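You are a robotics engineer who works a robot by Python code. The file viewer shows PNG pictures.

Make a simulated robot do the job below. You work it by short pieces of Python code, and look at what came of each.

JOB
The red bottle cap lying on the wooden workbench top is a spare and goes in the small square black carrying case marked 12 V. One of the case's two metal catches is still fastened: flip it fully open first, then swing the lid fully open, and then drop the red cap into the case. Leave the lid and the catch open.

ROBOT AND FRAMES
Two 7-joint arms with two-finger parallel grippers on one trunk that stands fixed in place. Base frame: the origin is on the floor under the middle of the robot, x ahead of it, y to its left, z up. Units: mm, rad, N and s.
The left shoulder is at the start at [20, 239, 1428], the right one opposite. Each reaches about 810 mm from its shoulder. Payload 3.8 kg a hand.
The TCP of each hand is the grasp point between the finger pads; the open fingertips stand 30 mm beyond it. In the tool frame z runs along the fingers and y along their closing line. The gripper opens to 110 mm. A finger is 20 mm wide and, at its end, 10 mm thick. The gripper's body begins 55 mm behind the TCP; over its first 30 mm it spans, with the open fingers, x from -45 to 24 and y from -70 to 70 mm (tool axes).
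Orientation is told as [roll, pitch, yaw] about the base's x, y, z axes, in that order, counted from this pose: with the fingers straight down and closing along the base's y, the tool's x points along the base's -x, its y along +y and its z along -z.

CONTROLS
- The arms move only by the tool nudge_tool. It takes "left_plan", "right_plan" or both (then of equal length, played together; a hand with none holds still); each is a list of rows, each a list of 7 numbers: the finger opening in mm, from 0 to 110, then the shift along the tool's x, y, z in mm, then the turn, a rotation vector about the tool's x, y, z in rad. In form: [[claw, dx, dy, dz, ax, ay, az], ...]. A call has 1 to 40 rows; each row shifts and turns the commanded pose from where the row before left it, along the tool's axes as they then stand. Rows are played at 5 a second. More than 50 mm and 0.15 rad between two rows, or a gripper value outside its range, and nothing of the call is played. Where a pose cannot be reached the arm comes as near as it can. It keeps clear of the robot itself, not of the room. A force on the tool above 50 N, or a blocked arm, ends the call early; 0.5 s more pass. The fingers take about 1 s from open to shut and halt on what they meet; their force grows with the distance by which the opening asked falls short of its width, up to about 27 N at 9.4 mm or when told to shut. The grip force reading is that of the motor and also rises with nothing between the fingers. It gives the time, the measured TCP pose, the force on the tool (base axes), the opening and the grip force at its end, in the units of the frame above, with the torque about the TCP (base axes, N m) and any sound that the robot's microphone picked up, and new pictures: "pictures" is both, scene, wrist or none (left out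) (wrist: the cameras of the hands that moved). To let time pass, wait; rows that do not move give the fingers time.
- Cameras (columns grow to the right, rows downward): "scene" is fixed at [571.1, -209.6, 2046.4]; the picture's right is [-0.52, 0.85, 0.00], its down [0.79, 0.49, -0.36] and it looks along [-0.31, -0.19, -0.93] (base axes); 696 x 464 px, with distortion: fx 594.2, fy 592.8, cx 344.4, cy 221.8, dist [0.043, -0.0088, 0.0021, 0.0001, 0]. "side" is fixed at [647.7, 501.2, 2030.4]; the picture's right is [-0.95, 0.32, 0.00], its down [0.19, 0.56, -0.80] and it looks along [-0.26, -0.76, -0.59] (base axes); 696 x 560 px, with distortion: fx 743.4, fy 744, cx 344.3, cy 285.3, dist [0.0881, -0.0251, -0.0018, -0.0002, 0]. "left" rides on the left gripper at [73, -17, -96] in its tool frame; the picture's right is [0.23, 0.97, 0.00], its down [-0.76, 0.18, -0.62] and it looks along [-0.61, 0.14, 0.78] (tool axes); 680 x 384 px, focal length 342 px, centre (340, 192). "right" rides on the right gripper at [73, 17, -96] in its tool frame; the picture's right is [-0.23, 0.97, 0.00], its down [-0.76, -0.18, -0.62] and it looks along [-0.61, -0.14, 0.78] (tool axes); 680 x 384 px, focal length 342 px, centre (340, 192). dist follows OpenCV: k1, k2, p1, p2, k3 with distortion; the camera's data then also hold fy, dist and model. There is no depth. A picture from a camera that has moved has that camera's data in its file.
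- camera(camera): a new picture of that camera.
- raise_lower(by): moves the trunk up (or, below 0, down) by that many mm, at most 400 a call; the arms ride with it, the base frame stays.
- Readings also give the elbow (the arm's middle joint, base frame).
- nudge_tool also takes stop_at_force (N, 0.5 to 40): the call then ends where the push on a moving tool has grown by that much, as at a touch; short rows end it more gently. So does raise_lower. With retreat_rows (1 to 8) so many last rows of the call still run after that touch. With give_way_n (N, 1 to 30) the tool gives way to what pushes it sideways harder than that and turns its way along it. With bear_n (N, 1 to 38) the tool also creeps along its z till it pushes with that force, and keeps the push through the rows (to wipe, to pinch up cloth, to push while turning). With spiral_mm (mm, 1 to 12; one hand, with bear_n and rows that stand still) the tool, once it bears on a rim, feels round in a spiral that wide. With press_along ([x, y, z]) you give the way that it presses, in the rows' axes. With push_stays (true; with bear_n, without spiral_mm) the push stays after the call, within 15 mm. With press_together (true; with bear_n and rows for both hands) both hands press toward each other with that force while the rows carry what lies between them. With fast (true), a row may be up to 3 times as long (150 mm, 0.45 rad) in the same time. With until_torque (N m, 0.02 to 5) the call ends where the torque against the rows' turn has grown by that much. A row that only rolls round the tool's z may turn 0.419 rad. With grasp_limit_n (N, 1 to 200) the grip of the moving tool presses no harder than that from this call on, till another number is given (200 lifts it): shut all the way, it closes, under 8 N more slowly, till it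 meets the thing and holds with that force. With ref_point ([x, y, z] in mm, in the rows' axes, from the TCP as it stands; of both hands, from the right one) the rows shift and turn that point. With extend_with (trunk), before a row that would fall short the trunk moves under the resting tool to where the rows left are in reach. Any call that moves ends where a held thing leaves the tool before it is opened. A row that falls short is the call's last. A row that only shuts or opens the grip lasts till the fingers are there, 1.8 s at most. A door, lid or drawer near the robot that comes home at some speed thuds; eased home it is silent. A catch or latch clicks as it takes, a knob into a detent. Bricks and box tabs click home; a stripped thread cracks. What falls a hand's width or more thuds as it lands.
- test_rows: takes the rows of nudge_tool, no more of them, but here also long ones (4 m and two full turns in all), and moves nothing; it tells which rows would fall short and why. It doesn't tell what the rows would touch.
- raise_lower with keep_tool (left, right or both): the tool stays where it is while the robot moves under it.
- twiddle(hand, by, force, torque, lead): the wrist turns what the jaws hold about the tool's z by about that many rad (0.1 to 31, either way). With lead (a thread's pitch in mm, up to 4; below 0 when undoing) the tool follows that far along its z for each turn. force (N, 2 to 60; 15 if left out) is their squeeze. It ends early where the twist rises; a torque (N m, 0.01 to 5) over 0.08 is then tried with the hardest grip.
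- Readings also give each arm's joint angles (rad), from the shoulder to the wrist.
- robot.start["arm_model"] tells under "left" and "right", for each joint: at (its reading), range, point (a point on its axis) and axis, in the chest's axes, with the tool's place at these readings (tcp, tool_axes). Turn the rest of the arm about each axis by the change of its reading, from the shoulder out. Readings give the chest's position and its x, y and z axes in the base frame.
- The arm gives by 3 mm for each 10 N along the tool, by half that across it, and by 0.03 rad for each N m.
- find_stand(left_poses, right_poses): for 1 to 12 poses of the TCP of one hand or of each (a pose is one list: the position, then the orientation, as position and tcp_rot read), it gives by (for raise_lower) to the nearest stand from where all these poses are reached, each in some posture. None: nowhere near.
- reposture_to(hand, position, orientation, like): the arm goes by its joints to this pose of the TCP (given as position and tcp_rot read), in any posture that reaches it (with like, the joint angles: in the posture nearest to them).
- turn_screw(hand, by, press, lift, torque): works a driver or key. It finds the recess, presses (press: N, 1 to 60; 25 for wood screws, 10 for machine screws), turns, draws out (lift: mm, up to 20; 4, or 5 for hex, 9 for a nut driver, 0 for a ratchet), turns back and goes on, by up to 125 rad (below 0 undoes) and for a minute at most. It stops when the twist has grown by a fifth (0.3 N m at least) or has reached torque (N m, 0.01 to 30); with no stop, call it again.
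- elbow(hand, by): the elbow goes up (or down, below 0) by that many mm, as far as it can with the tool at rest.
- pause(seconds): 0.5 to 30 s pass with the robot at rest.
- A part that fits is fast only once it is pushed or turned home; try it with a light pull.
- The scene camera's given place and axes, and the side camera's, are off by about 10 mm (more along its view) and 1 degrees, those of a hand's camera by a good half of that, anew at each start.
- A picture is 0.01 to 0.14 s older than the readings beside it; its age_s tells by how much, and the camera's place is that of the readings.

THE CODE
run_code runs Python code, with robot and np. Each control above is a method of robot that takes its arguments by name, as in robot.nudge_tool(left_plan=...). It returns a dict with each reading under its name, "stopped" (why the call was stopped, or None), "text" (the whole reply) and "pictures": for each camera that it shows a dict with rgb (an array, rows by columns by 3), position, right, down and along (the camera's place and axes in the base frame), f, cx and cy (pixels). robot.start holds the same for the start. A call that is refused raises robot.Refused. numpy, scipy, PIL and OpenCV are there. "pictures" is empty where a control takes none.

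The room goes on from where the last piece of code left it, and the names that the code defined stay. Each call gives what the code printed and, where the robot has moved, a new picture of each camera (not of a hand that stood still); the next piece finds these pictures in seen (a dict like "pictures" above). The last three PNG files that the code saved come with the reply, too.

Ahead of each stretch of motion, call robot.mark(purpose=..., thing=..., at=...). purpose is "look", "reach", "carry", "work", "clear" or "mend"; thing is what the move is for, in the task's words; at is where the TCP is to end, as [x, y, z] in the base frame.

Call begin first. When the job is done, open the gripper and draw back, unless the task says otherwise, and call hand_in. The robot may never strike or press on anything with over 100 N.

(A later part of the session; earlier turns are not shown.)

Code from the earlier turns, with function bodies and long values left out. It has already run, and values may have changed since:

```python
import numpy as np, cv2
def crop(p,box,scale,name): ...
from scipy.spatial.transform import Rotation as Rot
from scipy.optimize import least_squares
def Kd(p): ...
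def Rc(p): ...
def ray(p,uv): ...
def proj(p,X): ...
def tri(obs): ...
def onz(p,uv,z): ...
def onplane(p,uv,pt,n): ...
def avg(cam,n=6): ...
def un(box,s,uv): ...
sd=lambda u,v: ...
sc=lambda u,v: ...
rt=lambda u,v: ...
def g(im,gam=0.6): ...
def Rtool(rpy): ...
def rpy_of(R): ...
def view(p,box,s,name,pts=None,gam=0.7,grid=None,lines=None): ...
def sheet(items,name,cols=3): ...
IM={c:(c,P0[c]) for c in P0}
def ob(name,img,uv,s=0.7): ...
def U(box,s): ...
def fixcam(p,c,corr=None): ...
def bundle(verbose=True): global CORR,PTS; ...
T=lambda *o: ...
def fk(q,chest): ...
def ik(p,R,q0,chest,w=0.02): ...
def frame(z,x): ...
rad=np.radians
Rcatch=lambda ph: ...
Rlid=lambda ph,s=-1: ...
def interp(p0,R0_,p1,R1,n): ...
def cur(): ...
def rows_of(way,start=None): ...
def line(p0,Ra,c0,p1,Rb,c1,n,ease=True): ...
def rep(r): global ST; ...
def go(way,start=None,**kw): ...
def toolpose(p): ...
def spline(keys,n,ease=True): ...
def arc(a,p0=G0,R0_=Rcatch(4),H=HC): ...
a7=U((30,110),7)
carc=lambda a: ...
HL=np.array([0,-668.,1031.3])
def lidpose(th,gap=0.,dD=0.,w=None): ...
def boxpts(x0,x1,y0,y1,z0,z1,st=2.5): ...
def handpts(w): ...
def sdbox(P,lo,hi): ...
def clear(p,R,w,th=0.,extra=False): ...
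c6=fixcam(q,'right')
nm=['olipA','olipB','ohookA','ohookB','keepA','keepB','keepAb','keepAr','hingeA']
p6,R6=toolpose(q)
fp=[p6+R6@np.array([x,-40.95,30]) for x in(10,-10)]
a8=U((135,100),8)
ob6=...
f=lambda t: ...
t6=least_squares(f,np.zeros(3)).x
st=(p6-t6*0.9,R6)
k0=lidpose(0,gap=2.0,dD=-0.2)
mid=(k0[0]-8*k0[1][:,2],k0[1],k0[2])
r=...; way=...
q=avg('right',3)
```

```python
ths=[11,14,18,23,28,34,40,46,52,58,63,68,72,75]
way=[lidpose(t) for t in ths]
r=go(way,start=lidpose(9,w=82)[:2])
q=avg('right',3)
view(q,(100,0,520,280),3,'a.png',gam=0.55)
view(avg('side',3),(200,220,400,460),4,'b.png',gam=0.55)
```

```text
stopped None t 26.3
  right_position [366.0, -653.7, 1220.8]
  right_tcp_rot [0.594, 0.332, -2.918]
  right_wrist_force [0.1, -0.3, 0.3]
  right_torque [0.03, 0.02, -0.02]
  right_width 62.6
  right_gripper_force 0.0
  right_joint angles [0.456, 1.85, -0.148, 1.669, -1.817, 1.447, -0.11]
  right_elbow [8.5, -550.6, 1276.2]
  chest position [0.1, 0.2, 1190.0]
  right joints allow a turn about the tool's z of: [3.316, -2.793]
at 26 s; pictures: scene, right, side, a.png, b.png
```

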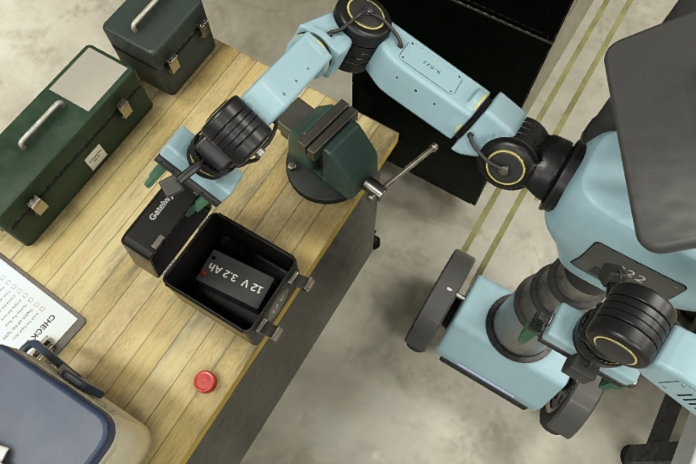

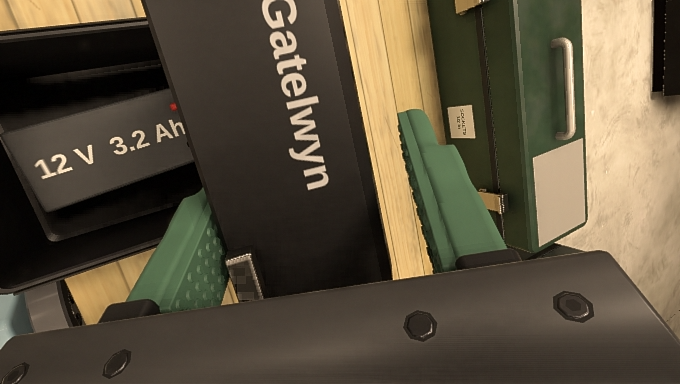

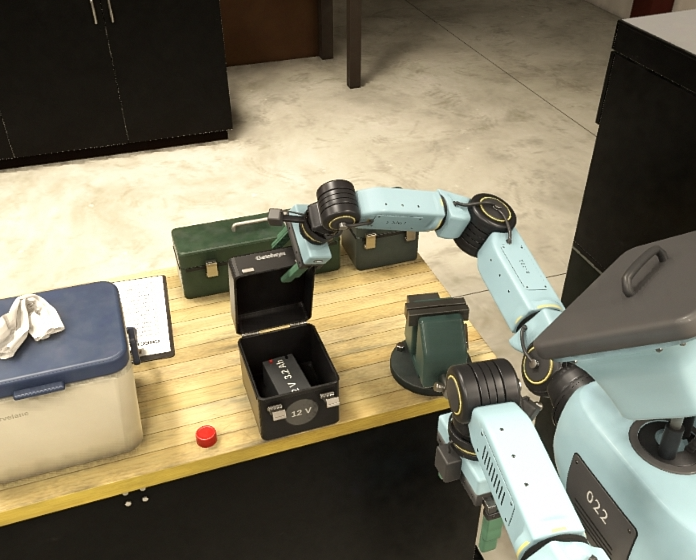

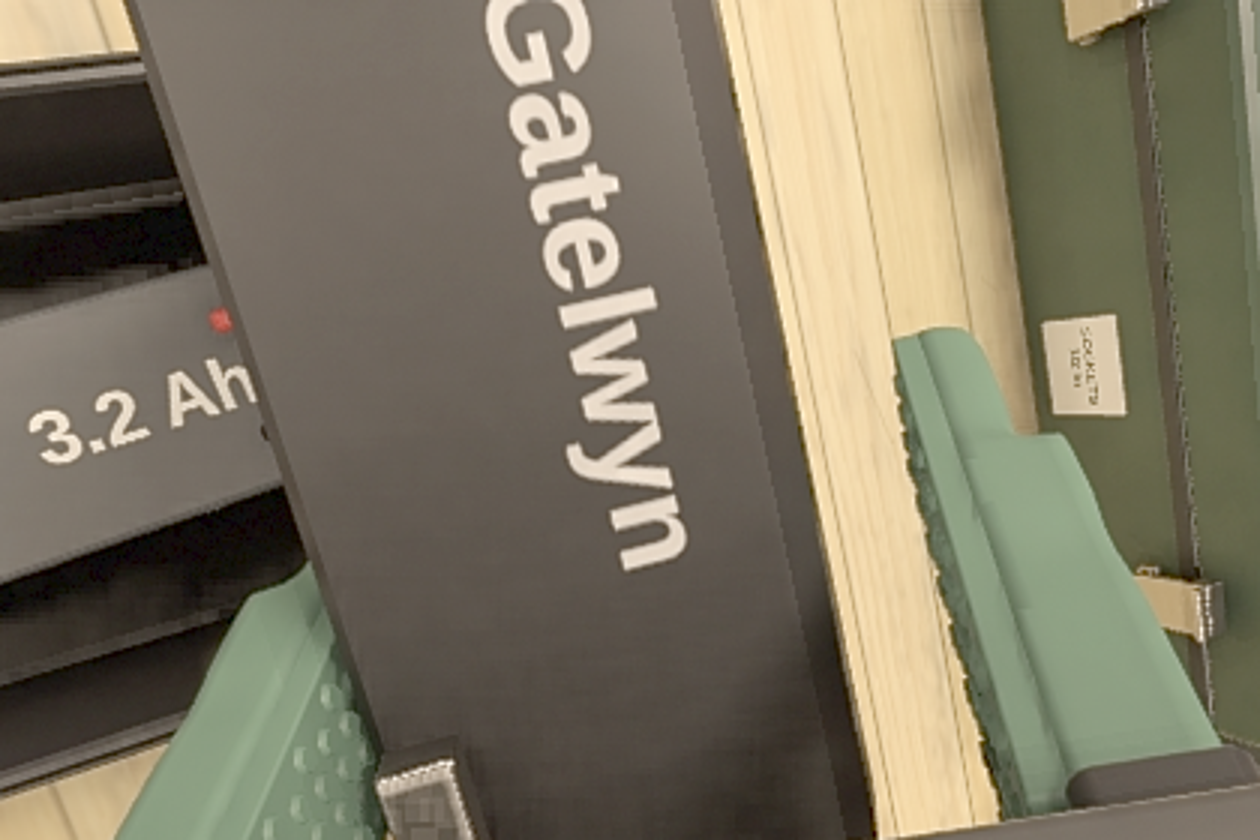

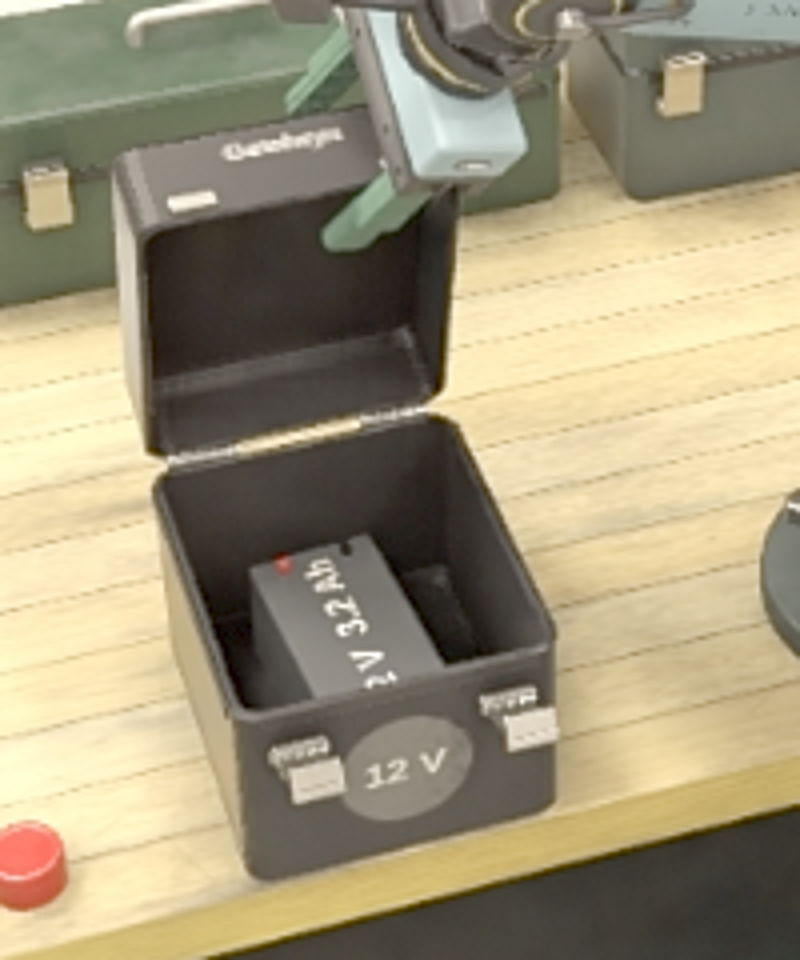

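```python
ths=[77,80,83,86,88.5,90.5,92]+list(np.arange(93,104.1,1.0))
way=[lidpose(t) for t in ths]
r=go(way,start=lidpose(75)[:2],stop_at_force=2.5)
q=avg('right',3)
view(q,(100,0,520,280),3,'a.png',gam=0.55)
view(avg('side',3),(200,220,400,460),4,'b.png',gam=0.55)
```

```text
stopped stopped in row 6 (right hand): the force on the tool changed by as much as was asked; the commanded pose now lies on the row's line, as far along as the tool got t 28.9
  right_position [366.5, -698.1, 1220.5]
  right_tcp_rot [0.487, 0.379, -2.948]
  right_wrist_force [0.3, -1.3, 1.7]
  right_torque [-0.04, 0.01, -0.07]
  right_width 60.3
  right_gripper_force 0.4
  right_joint angles [0.407, 1.806, -0.079, 1.449, -1.728, 1.419, -0.283]
  right_elbow [15.3, -552.5, 1268.6]
  chest position [0.0, 0.1, 1190.0]
  right joints allow a turn about the tool's z of: [3.316, -2.618]
  stopped in row 6 (right hand): the force on the tool changed by as much as was asked; the commanded pose now lies on the row's line, as far along as the tool got
at 29 s; pictures: scene, right, side, a.png, b.png
```

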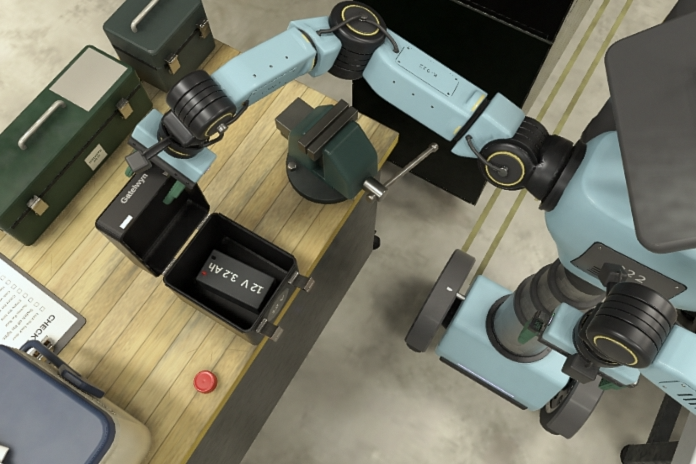

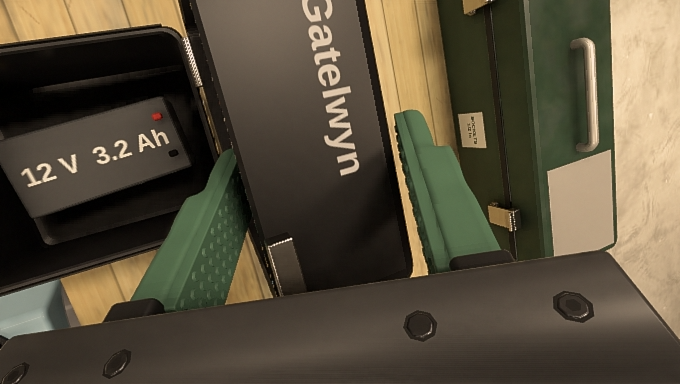

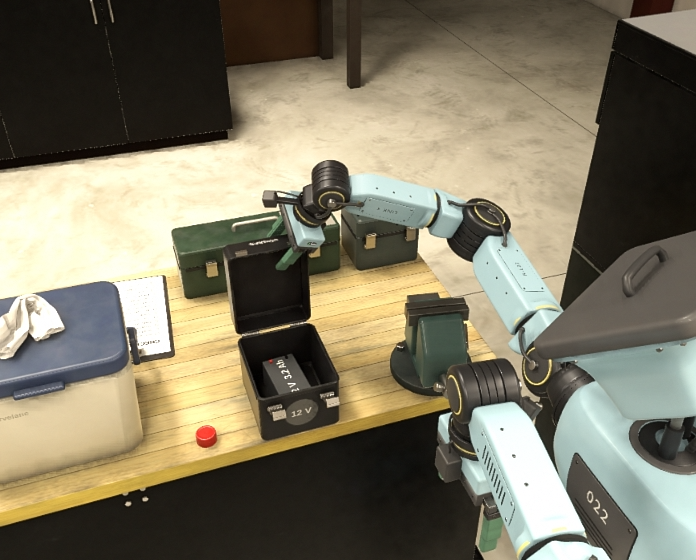

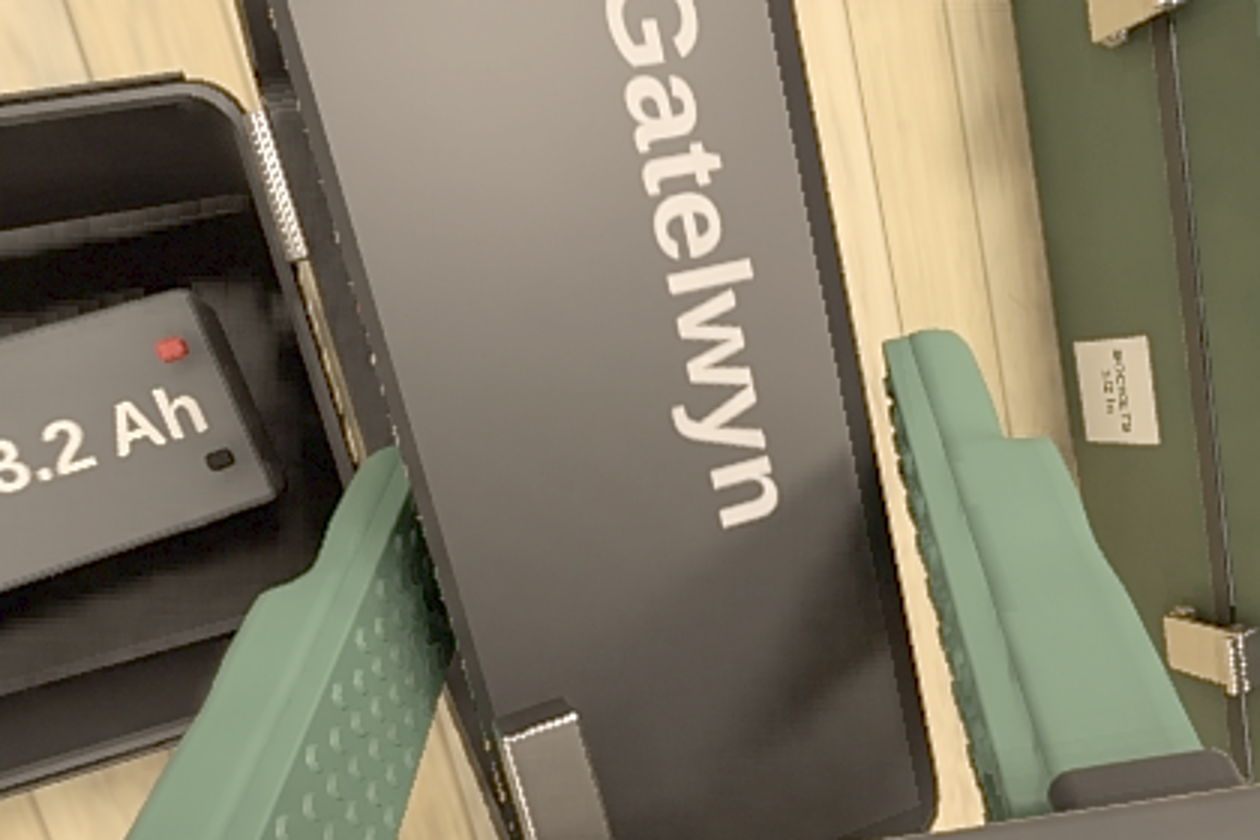

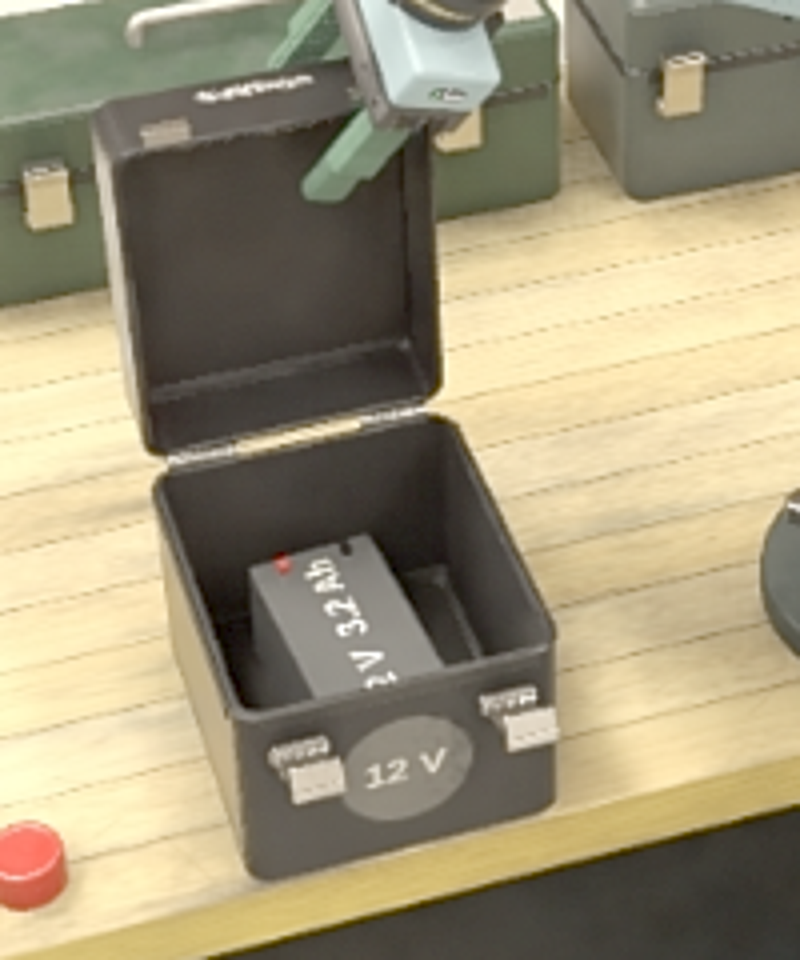

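```python
r=robot.pause(seconds=0.6);print(r['right_wrist_force'],r['right_torque']);ST=r
IM['r7']=('right',q);c7=fixcam(q,'right');p7,R7=toolpose(q)
sdq=avg('side',5);scq=avg('scene',5);csd=fixcam(sdq,'side');csc=fixcam(scq,'scene')
r73=U((100,0),3);s4=U((200,220),4)
print('hinge +x end',tri([(c7,r73(258,112)),(csd,s4(167,461))]),tri([(c7,r73(298,258)),(csd,s4(236,449))]))
def lidlines(th,H=HL,L=190.7,D=57):
    Q=Rot.from_rotvec([rad(th),0,0]).as_matrix();W=lambda x,u,w:H+Q@np.array([x,u,w])
    ls=[[W(321,0,0),W(321,L,0),W(481,L,0),W(481,0,0),W(321,0,0)],[W(321,L,0),W(321,L,D),W(481,L,D),W(481,L,0)],[W(481,L,D),W(481,0,D),W(481,0,0)]]
    for x in(350,452): ls.append([W(x-11,L+6.8,3.9),W(x+11,L+6.8,3.9),W(x+11,L+6.8,11.8),W(x-11,L+6.8,11.8),W(x-11,L+6.8,3.9)])
    return ls
for c,qq,box,s,nm_ in [(c7,q,(100,0,520,320),3,'a.png'),(csd,sdq,(200,200,360,360),6,'b.png'),(csc,scq,(80,110,260,300),5,'c.png')]:
    view(qq,box,s,nm_,gam=0.55,lines=[proj(c,l) for l in lidlines(90)])
print(clear(p7,R7,60.3,90),clear(p7,R7,60.3,88))
```

```text
[-0.3, -1.1, 0.8] [-0.03, -0.04, -0.05]
hinge +x end (array([ 470.4, -669.2, 1034.3]), [0.7, 0.7]) (array([ 434.7, -668.4, 1033.4]), [0.4, 0.4])
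{'f+': ('lid', 3.1), 'f-': ('lid', 3.8), 'body': ('lid', 22.1), 'cam': ('keeper', 79.3)} {'f+': ('lid', 8.3), 'f-': ('lid', -1.3), 'body': ('lid', 19.6), 'cam': ('keeper', 77.5)}
at 29 s; pictures: scene, side, a.png, b.png, c.png
```

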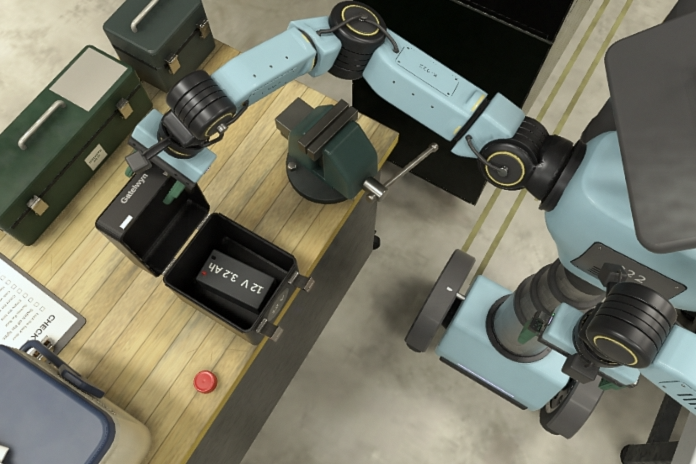

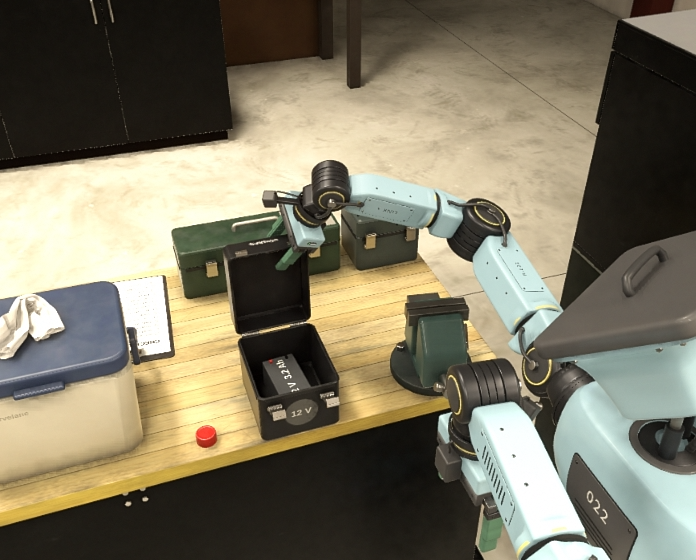

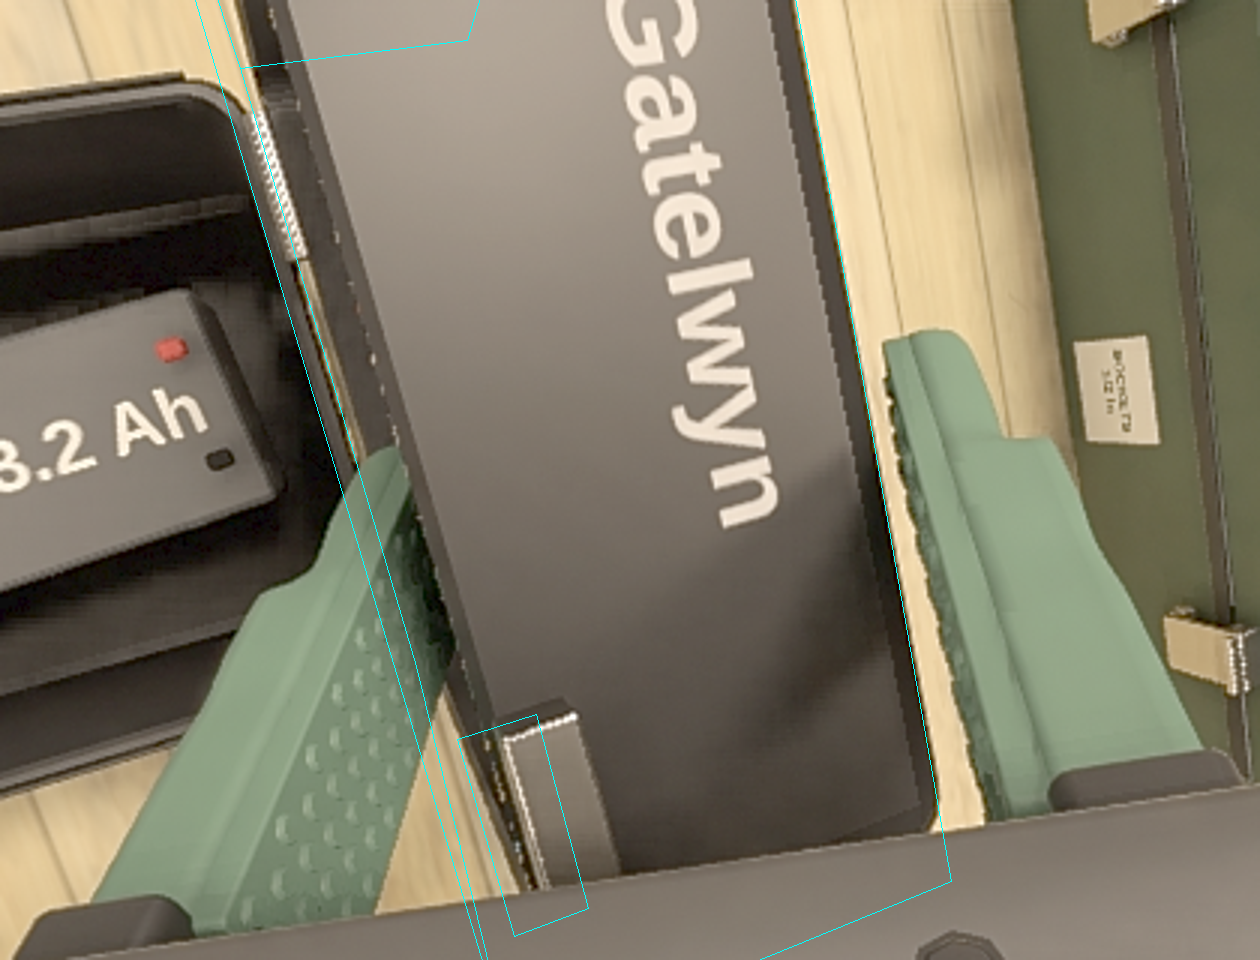

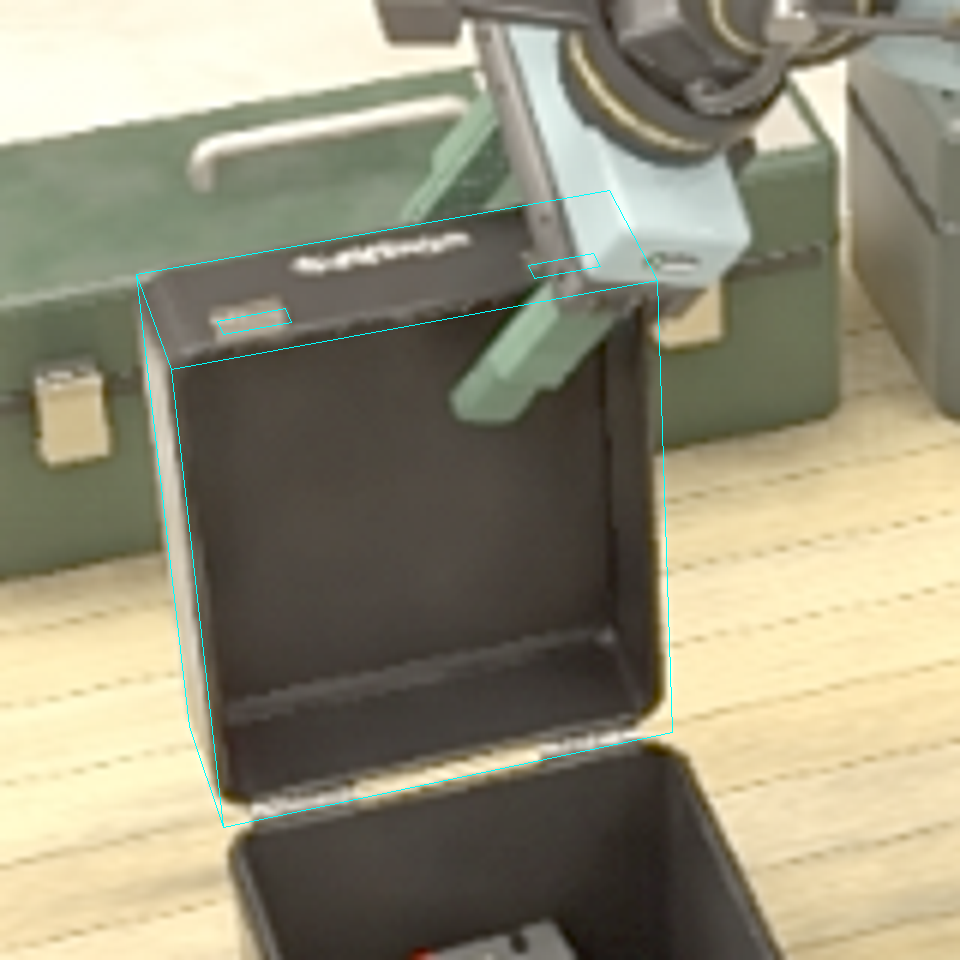

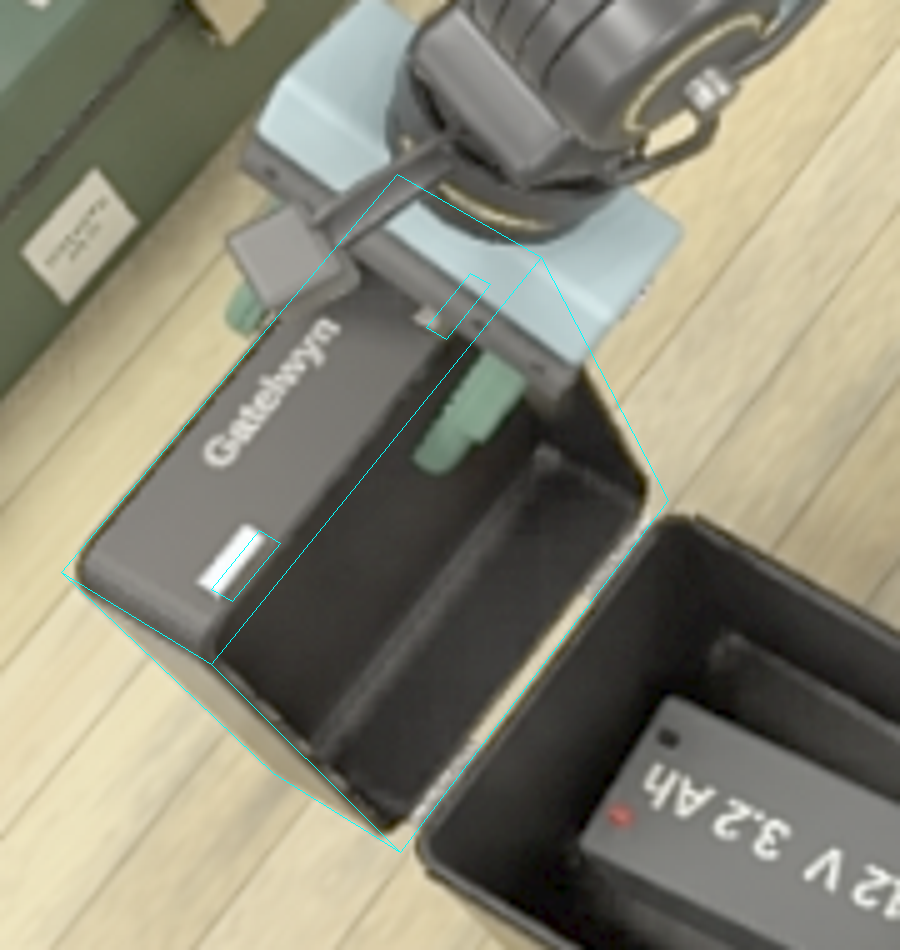

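```python
Ts=np.array([190.7,57.])
def pose2(th,w,phi,gm=25,dep=25,x=378.):
    a=rad(90-phi-th);d=np.array([-np.cos(a),-np.sin(a)]);c=np.array([-np.sin(a),np.cos(a)])
    tip=d*(Ts@d+dep)+c*(Ts@c-w/2)
    Q=Rot.from_rotvec([rad(th),0,0]).as_matrix();tip3=HL+Q@np.array([0,*tip]);tip3[0]=x
    z=Q@np.array([0,*d]);z2=z*np.cos(rad(gm))+np.array([1,0,0])*np.sin(rad(gm))
    return tip3-30*z2,frame(z2,[1,0,0]),w
print(pose2(91.2,60.3,25.6,24.3)[0],p7,cur()[0])
sched=[(92,62,25),(93.5,66,24),(95.5,72,22.5),(97.5,78,21),(99.5,85,19.5),(101.5,92,18),(103,97,17),(104.5,102,16),(106,106,15)]
way=[pose2(*s) for s in sched]
for k,s in zip(way,sched): print(s,k[0],[ {a:b[1] for a,b in clear(*k,min(s[0],t)).items()} for t in (95,100)])
print(robot.test_rows(right_plan=rows_of(way+[pose2(111,110,14),pose2(116,110,14),pose2(121,110,14)]))['text'])
```

```text
[ 365.7 -700.8 1209.8] [ 366.7 -696.7 1218.3] [ 366.5 -698.  1220.6]
(92, 62, 25) [ 365.3 -702.6 1208.8] [{'f+': 0.0, 'f-': 9.1, 'body': 14.9, 'cam': 71.0}, {'f+': 0.0, 'f-': 9.1, 'body': 14.9, 'cam': 71.0}]
(93.5, 66, 24) [ 365.3 -705.5 1206.7] [{'f+': 0.0, 'f-': 13.3, 'body': 14.8, 'cam': 70.5}, {'f+': 0.0, 'f-': 13.3, 'body': 14.8, 'cam': 70.5}]
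(95.5, 72, 22.5) [ 365.3 -708.9 1203.9] [{'f+': 1.2, 'f-': 18.0, 'body': 13.4, 'cam': 69.2}, {'f+': 0.0, 'f-': 19.5, 'body': 14.0, 'cam': 70.0}]
(97.5, 78, 21) [ 365.3 -712.2 1201. ] [{'f+': 6.3, 'f-': 18.5, 'body': 10.6, 'cam': 65.9}, {'f+': 0.0, 'f-': 25.7, 'body': 13.9, 'cam': 69.8}]
(99.5, 85, 19.5) [ 365.3 -714.9 1197.9] [{'f+': 11.4, 'f-': 19.8, 'body': 7.8, 'cam': 62.7}, {'f+': 0.0, 'f-': 32.4, 'body': 13.2, 'cam': 69.3}]
(101.5, 92, 18) [ 365.3 -717.5 1194.7] [{'f+': 16.5, 'f-': 21.2, 'body': 5.5, 'cam': 59.8}, {'f+': 3.7, 'f-': 33.6, 'body': 10.8, 'cam': 66.5}]
(103, 97, 17) [ 365.3 -719.4 1192.2] [{'f+': 20.4, 'f-': 22.0, 'body': 3.8, 'cam': 57.7}, {'f+': 7.4, 'f-': 33.7, 'body': 8.9, 'cam': 63.8}]
(104.5, 102, 16) [ 365.3 -721.3 1189.7] [{'f+': 24.3, 'f-': 22.8, 'body': 1.4, 'cam': 55.7}, {'f+': 11.1, 'f-': 33.8, 'body': 7.2, 'cam': 61.1}]
(106, 106, 15) [ 365.3 -723.6 1187.3] [{'f+': 28.3, 'f-': 22.5, 'body': -1.1, 'cam': 54.0}, {'f+': 14.8, 'f-': 33.4, 'body': 4.0, 'cam': 58.4}]
every row is in reach
at 29 s; pictures: scene, side
```

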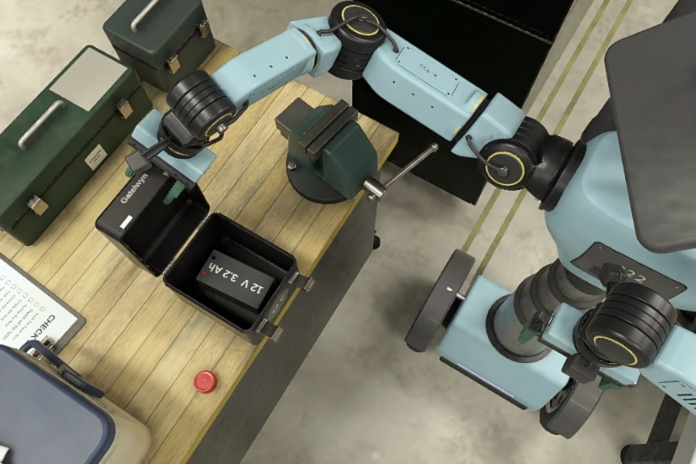

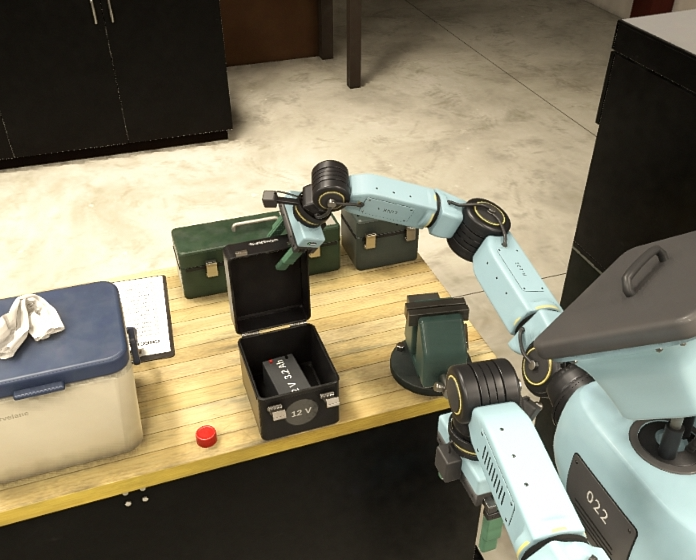

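```python
st=((p7+cur()[0])/2,R7)
print(pose2(90.3,60.3,25.6,24.3,15.5)[0],st[0])
sched=[(91.5,63,25),(93,67,24),(95,72,22.5),(97,78,21),(99,84,19.5),(101,90,18),(103,96,17),(104.5,101,16),(106,106,15.5)]
way=[pose2(*s,dep=16) for s in sched]
print([ {a:b[1] for a,b in clear(*way[-1],t).items()} for t in (95,100,106)])
robot.mark(purpose='work',thing='lid of the 12 V case',at=[float(a) for a in way[-1][0]])
r=go(way,start=st,stop_at_force=5)
r=robot.pause(seconds=0.5);print(r['right_wrist_force'],r['right_torque'],r['text'][-200:]);ST=r
q=avg('right',3);c8=fixcam(q,'right');p8,R8=toolpose(q);sdq=avg('side',4);scq=avg('scene',4)
for c,qq,box,s,nm_ in [(c8,q,(100,0,560,320),3,'a.png'),(csd,sdq,(200,200,360,360),6,'b.png'),(csc,scq,(60,90,260,300),5,'c.png')]:
    view(qq,box,s,nm_,gam=0.55,lines=[proj(c,l) for l in lidlines(105)])
```

```text
[ 365.7 -693.7 1219.4] [ 366.6 -697.4 1219.5]
[{'f+': 28.1, 'f-': 22.9, 'body': 5.9, 'cam': 61.4}, {'f+': 14.7, 'f-': 36.0, 'body': 10.9, 'cam': 66.4}, {'f+': 0.0, 'f-': 46.6, 'body': 19.8, 'cam': 76.2}]
stopped stopped in row 9 (right hand): the force on the tool changed by as much as was asked; the commanded pose now lies on the row's line, as far along as the tool got t 32.0
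  right_position [365.2, -719.6, 1198.1]
  right_tcp_rot [0.293, 0.417, -3.017]
  right_wrist_force [-0.1, -0.5, 0.1]
  right_torque [-0.03, -0.01, -0.03]
  right_width 106.5
  right_gripper_force 0.3
  right_joint angles [0.265, 1.768, 0.04, 1.244, -1.573, 1.426, -0.403]
  right_elbow [32.2, -554.4, 1256.4]
  chest position [0.1, 0.1, 1190.0]
  right joints allow a turn about the tool's z of: [3.316, -2.443]
  stopped in row 9 (right hand): the force on the tool changed by as much as was asked; the commanded pose now lies on the row's line, as far along as the tool got
[0.8, -1.7, -0.1] [0.03, 0.01, 0.01] 426, -0.403]
right_elbow: [31.5, -552.1, 1260.8]
trunk travel left (down, up): [-285.0, 285.0]
chest position: [0.1, 0.1, 1190.0]
chest axes: [[1.0, 0.0, 0.0], [0.0, 1.0, 0.0001], [0.0, -0.0001, 1.0]]
at 33 s; pictures: scene, right, side, a.png, b.png, c.png
```

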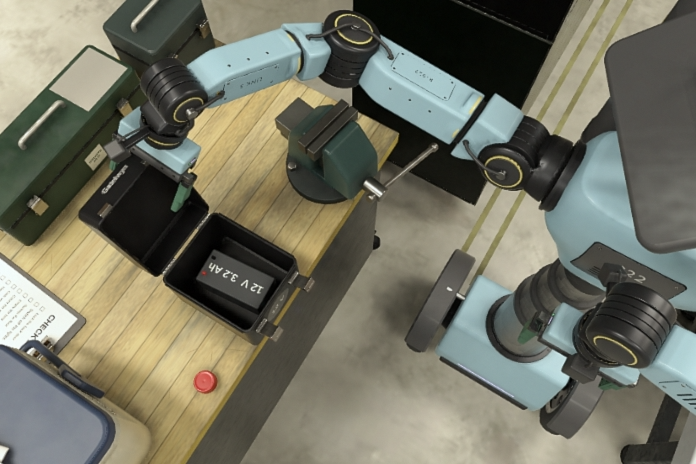

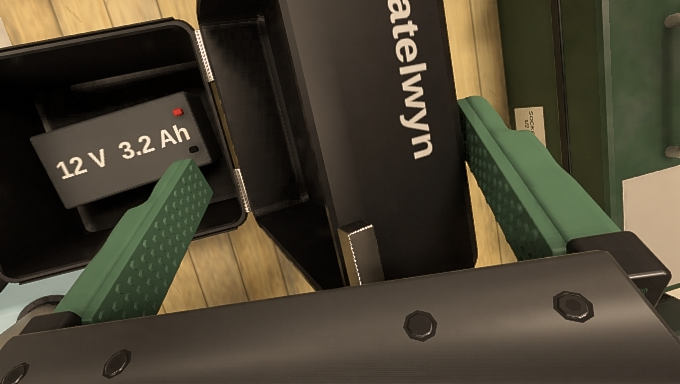

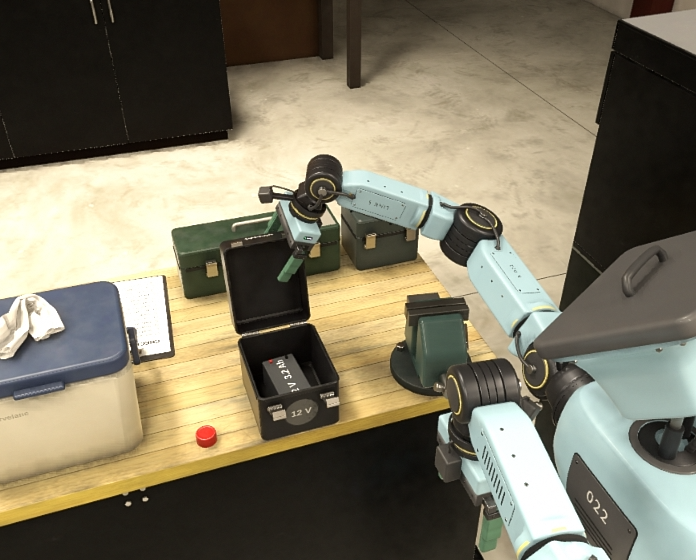

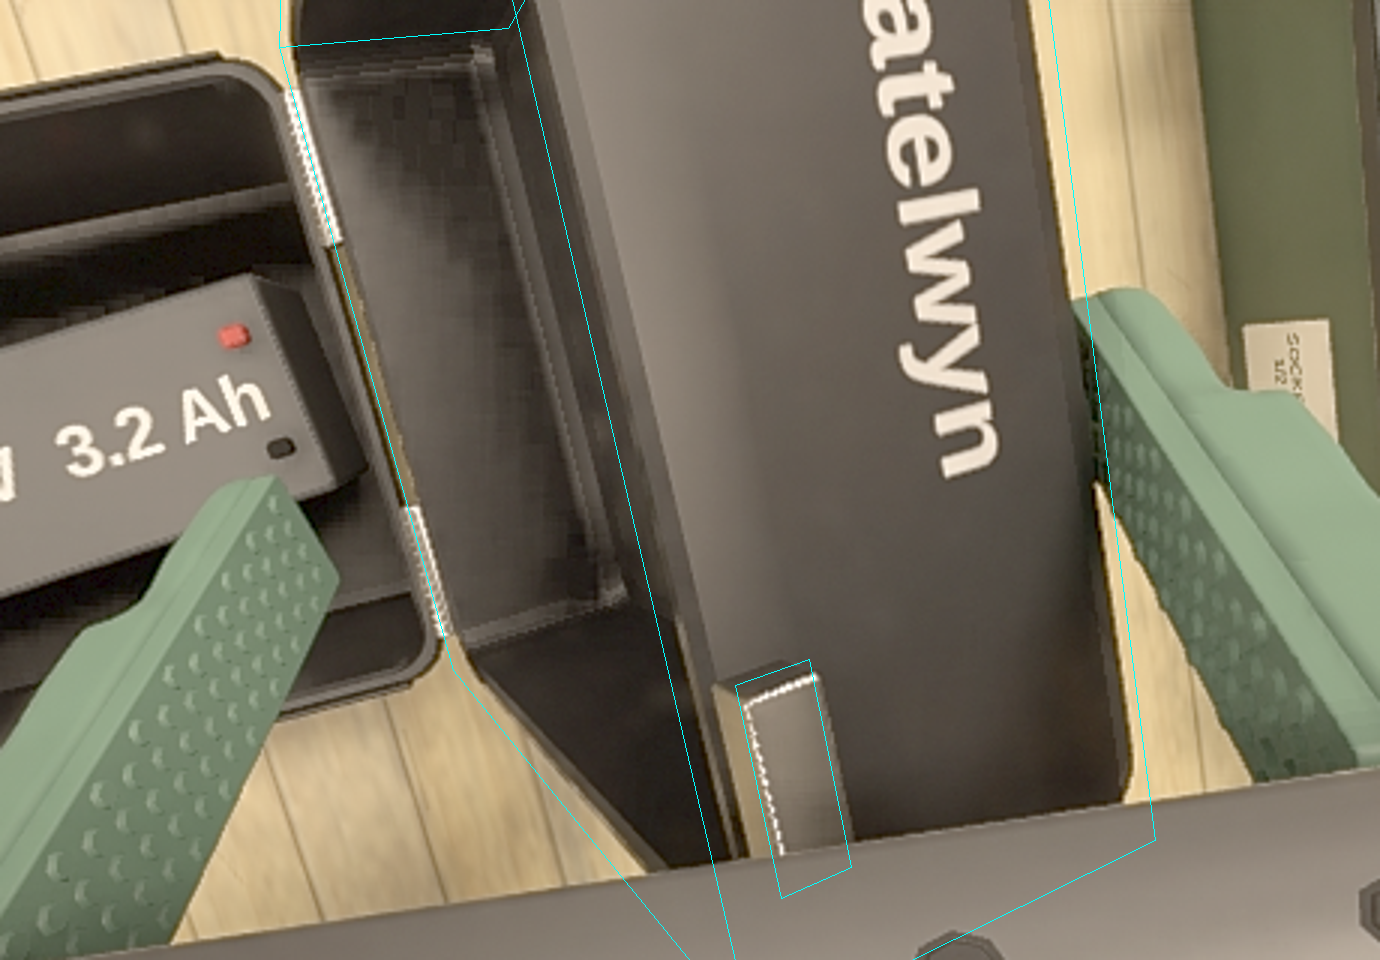

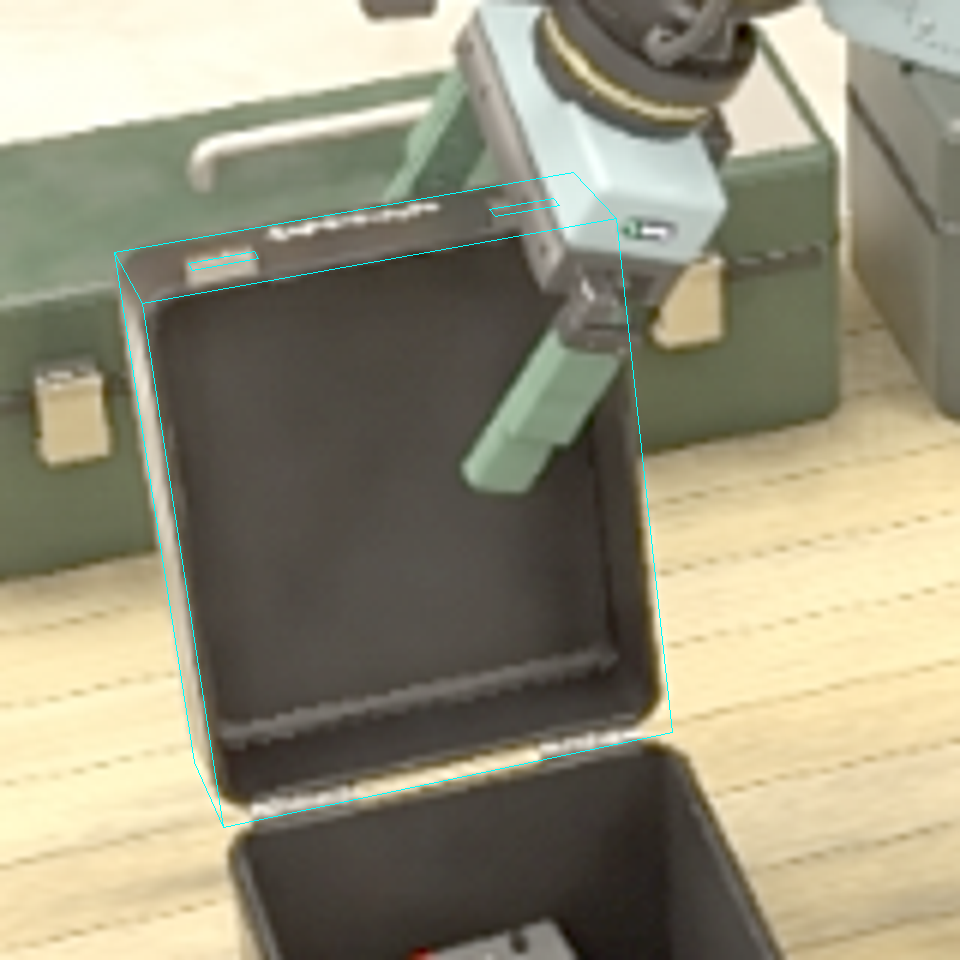

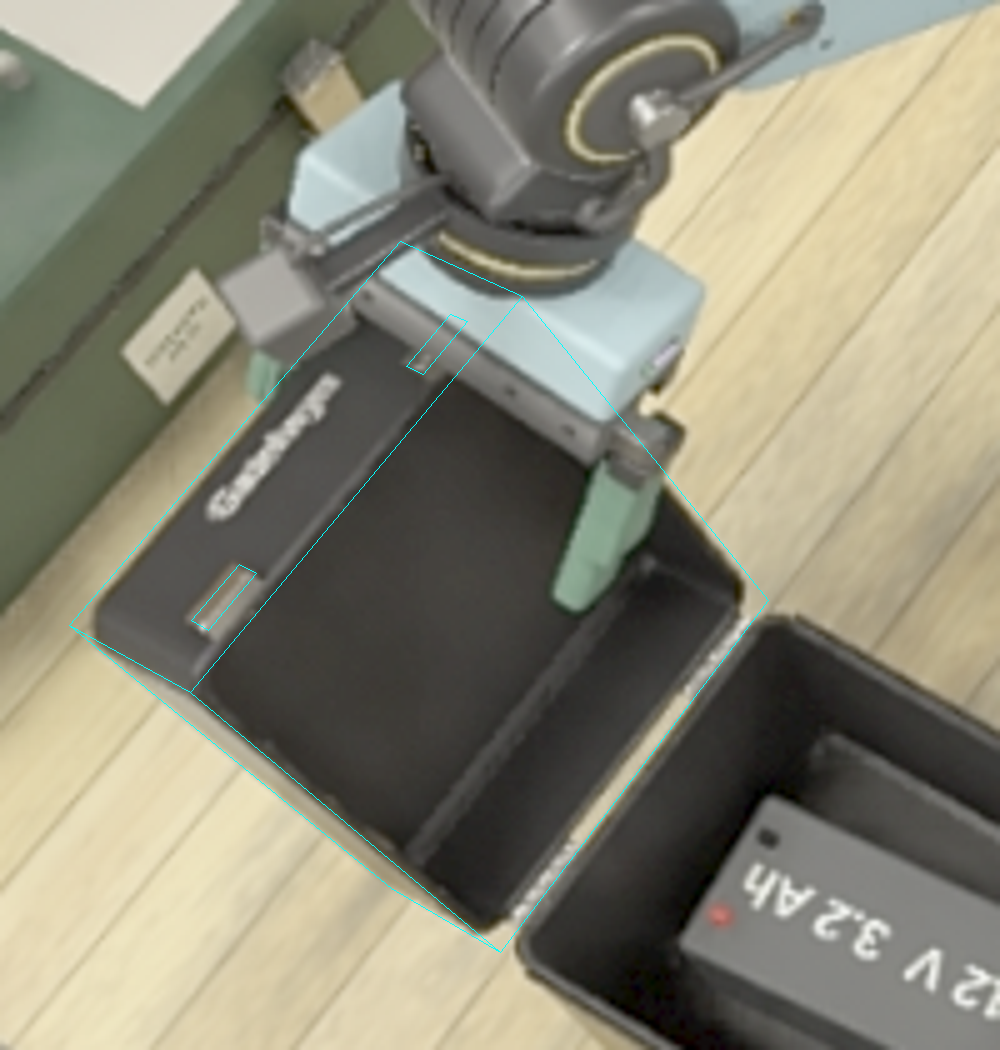

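```python
st=((p8+cur()[0])/2,R8)
print(st[0],pose2(104.5,106.5,16.3,25,15)[0],clear(*st,106.5,105))
sched=[(105.5,106.5,16),(107,106.5,15.5),(109,106.5,15),(111,106.5,14.5),(112.5,106.5,14),(113.5,106.5,14)]
way=[pose2(*s,dep=14) for s in sched]
print([ {a:b[1] for a,b in clear(*way[-1],t).items()} for t in (105,108,110,113.5)])
robot.mark(purpose='work',thing='lid of the 12 V case',at=[float(a) for a in way[-1][0]])
r=go(way,start=st,stop_at_force=8)
r=robot.pause(seconds=0.5);print(r['right_wrist_force'],r['right_torque']);ST=r
q=avg('right',3);c8=fixcam(q,'right');p8,R8=toolpose(q);sdq=avg('side',4);scq=avg('scene',4)
for c,qq,box,s,nm_ in [(c8,q,(100,0,560,320),3,'a.png'),(csc,scq,(50,80,260,300),5,'c.png')]:
    view(qq,box,s,nm_,gam=0.55,lines=[proj(c,l) for l in lidlines(110)])
```

```text
[ 365.5 -719.1 1198. ] [ 365.3 -716.4 1198.4] {'f+': ('lid', 1.1), 'f-': ('lid', 47.2), 'body': ('lid', 21.0), 'cam': ('keeper', 77.3)}
[{'f+': 19.0, 'f-': 30.0, 'body': 3.9, 'cam': 58.4}, {'f+': 11.9, 'f-': 35.1, 'body': 7.9, 'cam': 63.5}, {'f+': 7.4, 'f-': 38.3, 'body': 10.8, 'cam': 67.2}, {'f+': 0.1, 'f-': 43.4, 'body': 16.9, 'cam': 74.1}]
stopped None t 34.4
  right_position [364.7, -740.5, 1184.2]
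  right_tcp_rot [0.278, 0.425, -3.022]
  right_wrist_force [0.1, -0.4, 2.1]
  right_torque [-0.01, 0.05, 0.01]
  right_width 106.3
  right_gripper_force 0.1
  right_joint angles [0.162, 1.77, 0.086, 1.14, -1.524, 1.377, -0.487]
  right_elbow [38.8, -552.7, 1257.8]
  chest position [0.1, 0.2, 1190.0]
  right joints allow a turn about the tool's z of: [3.491, -2.443]
[-0.4, 1.4, 1.0] [0.01, 0.0, -0.01]
at 35 s; pictures: scene, right, side, a.png, c.png
```

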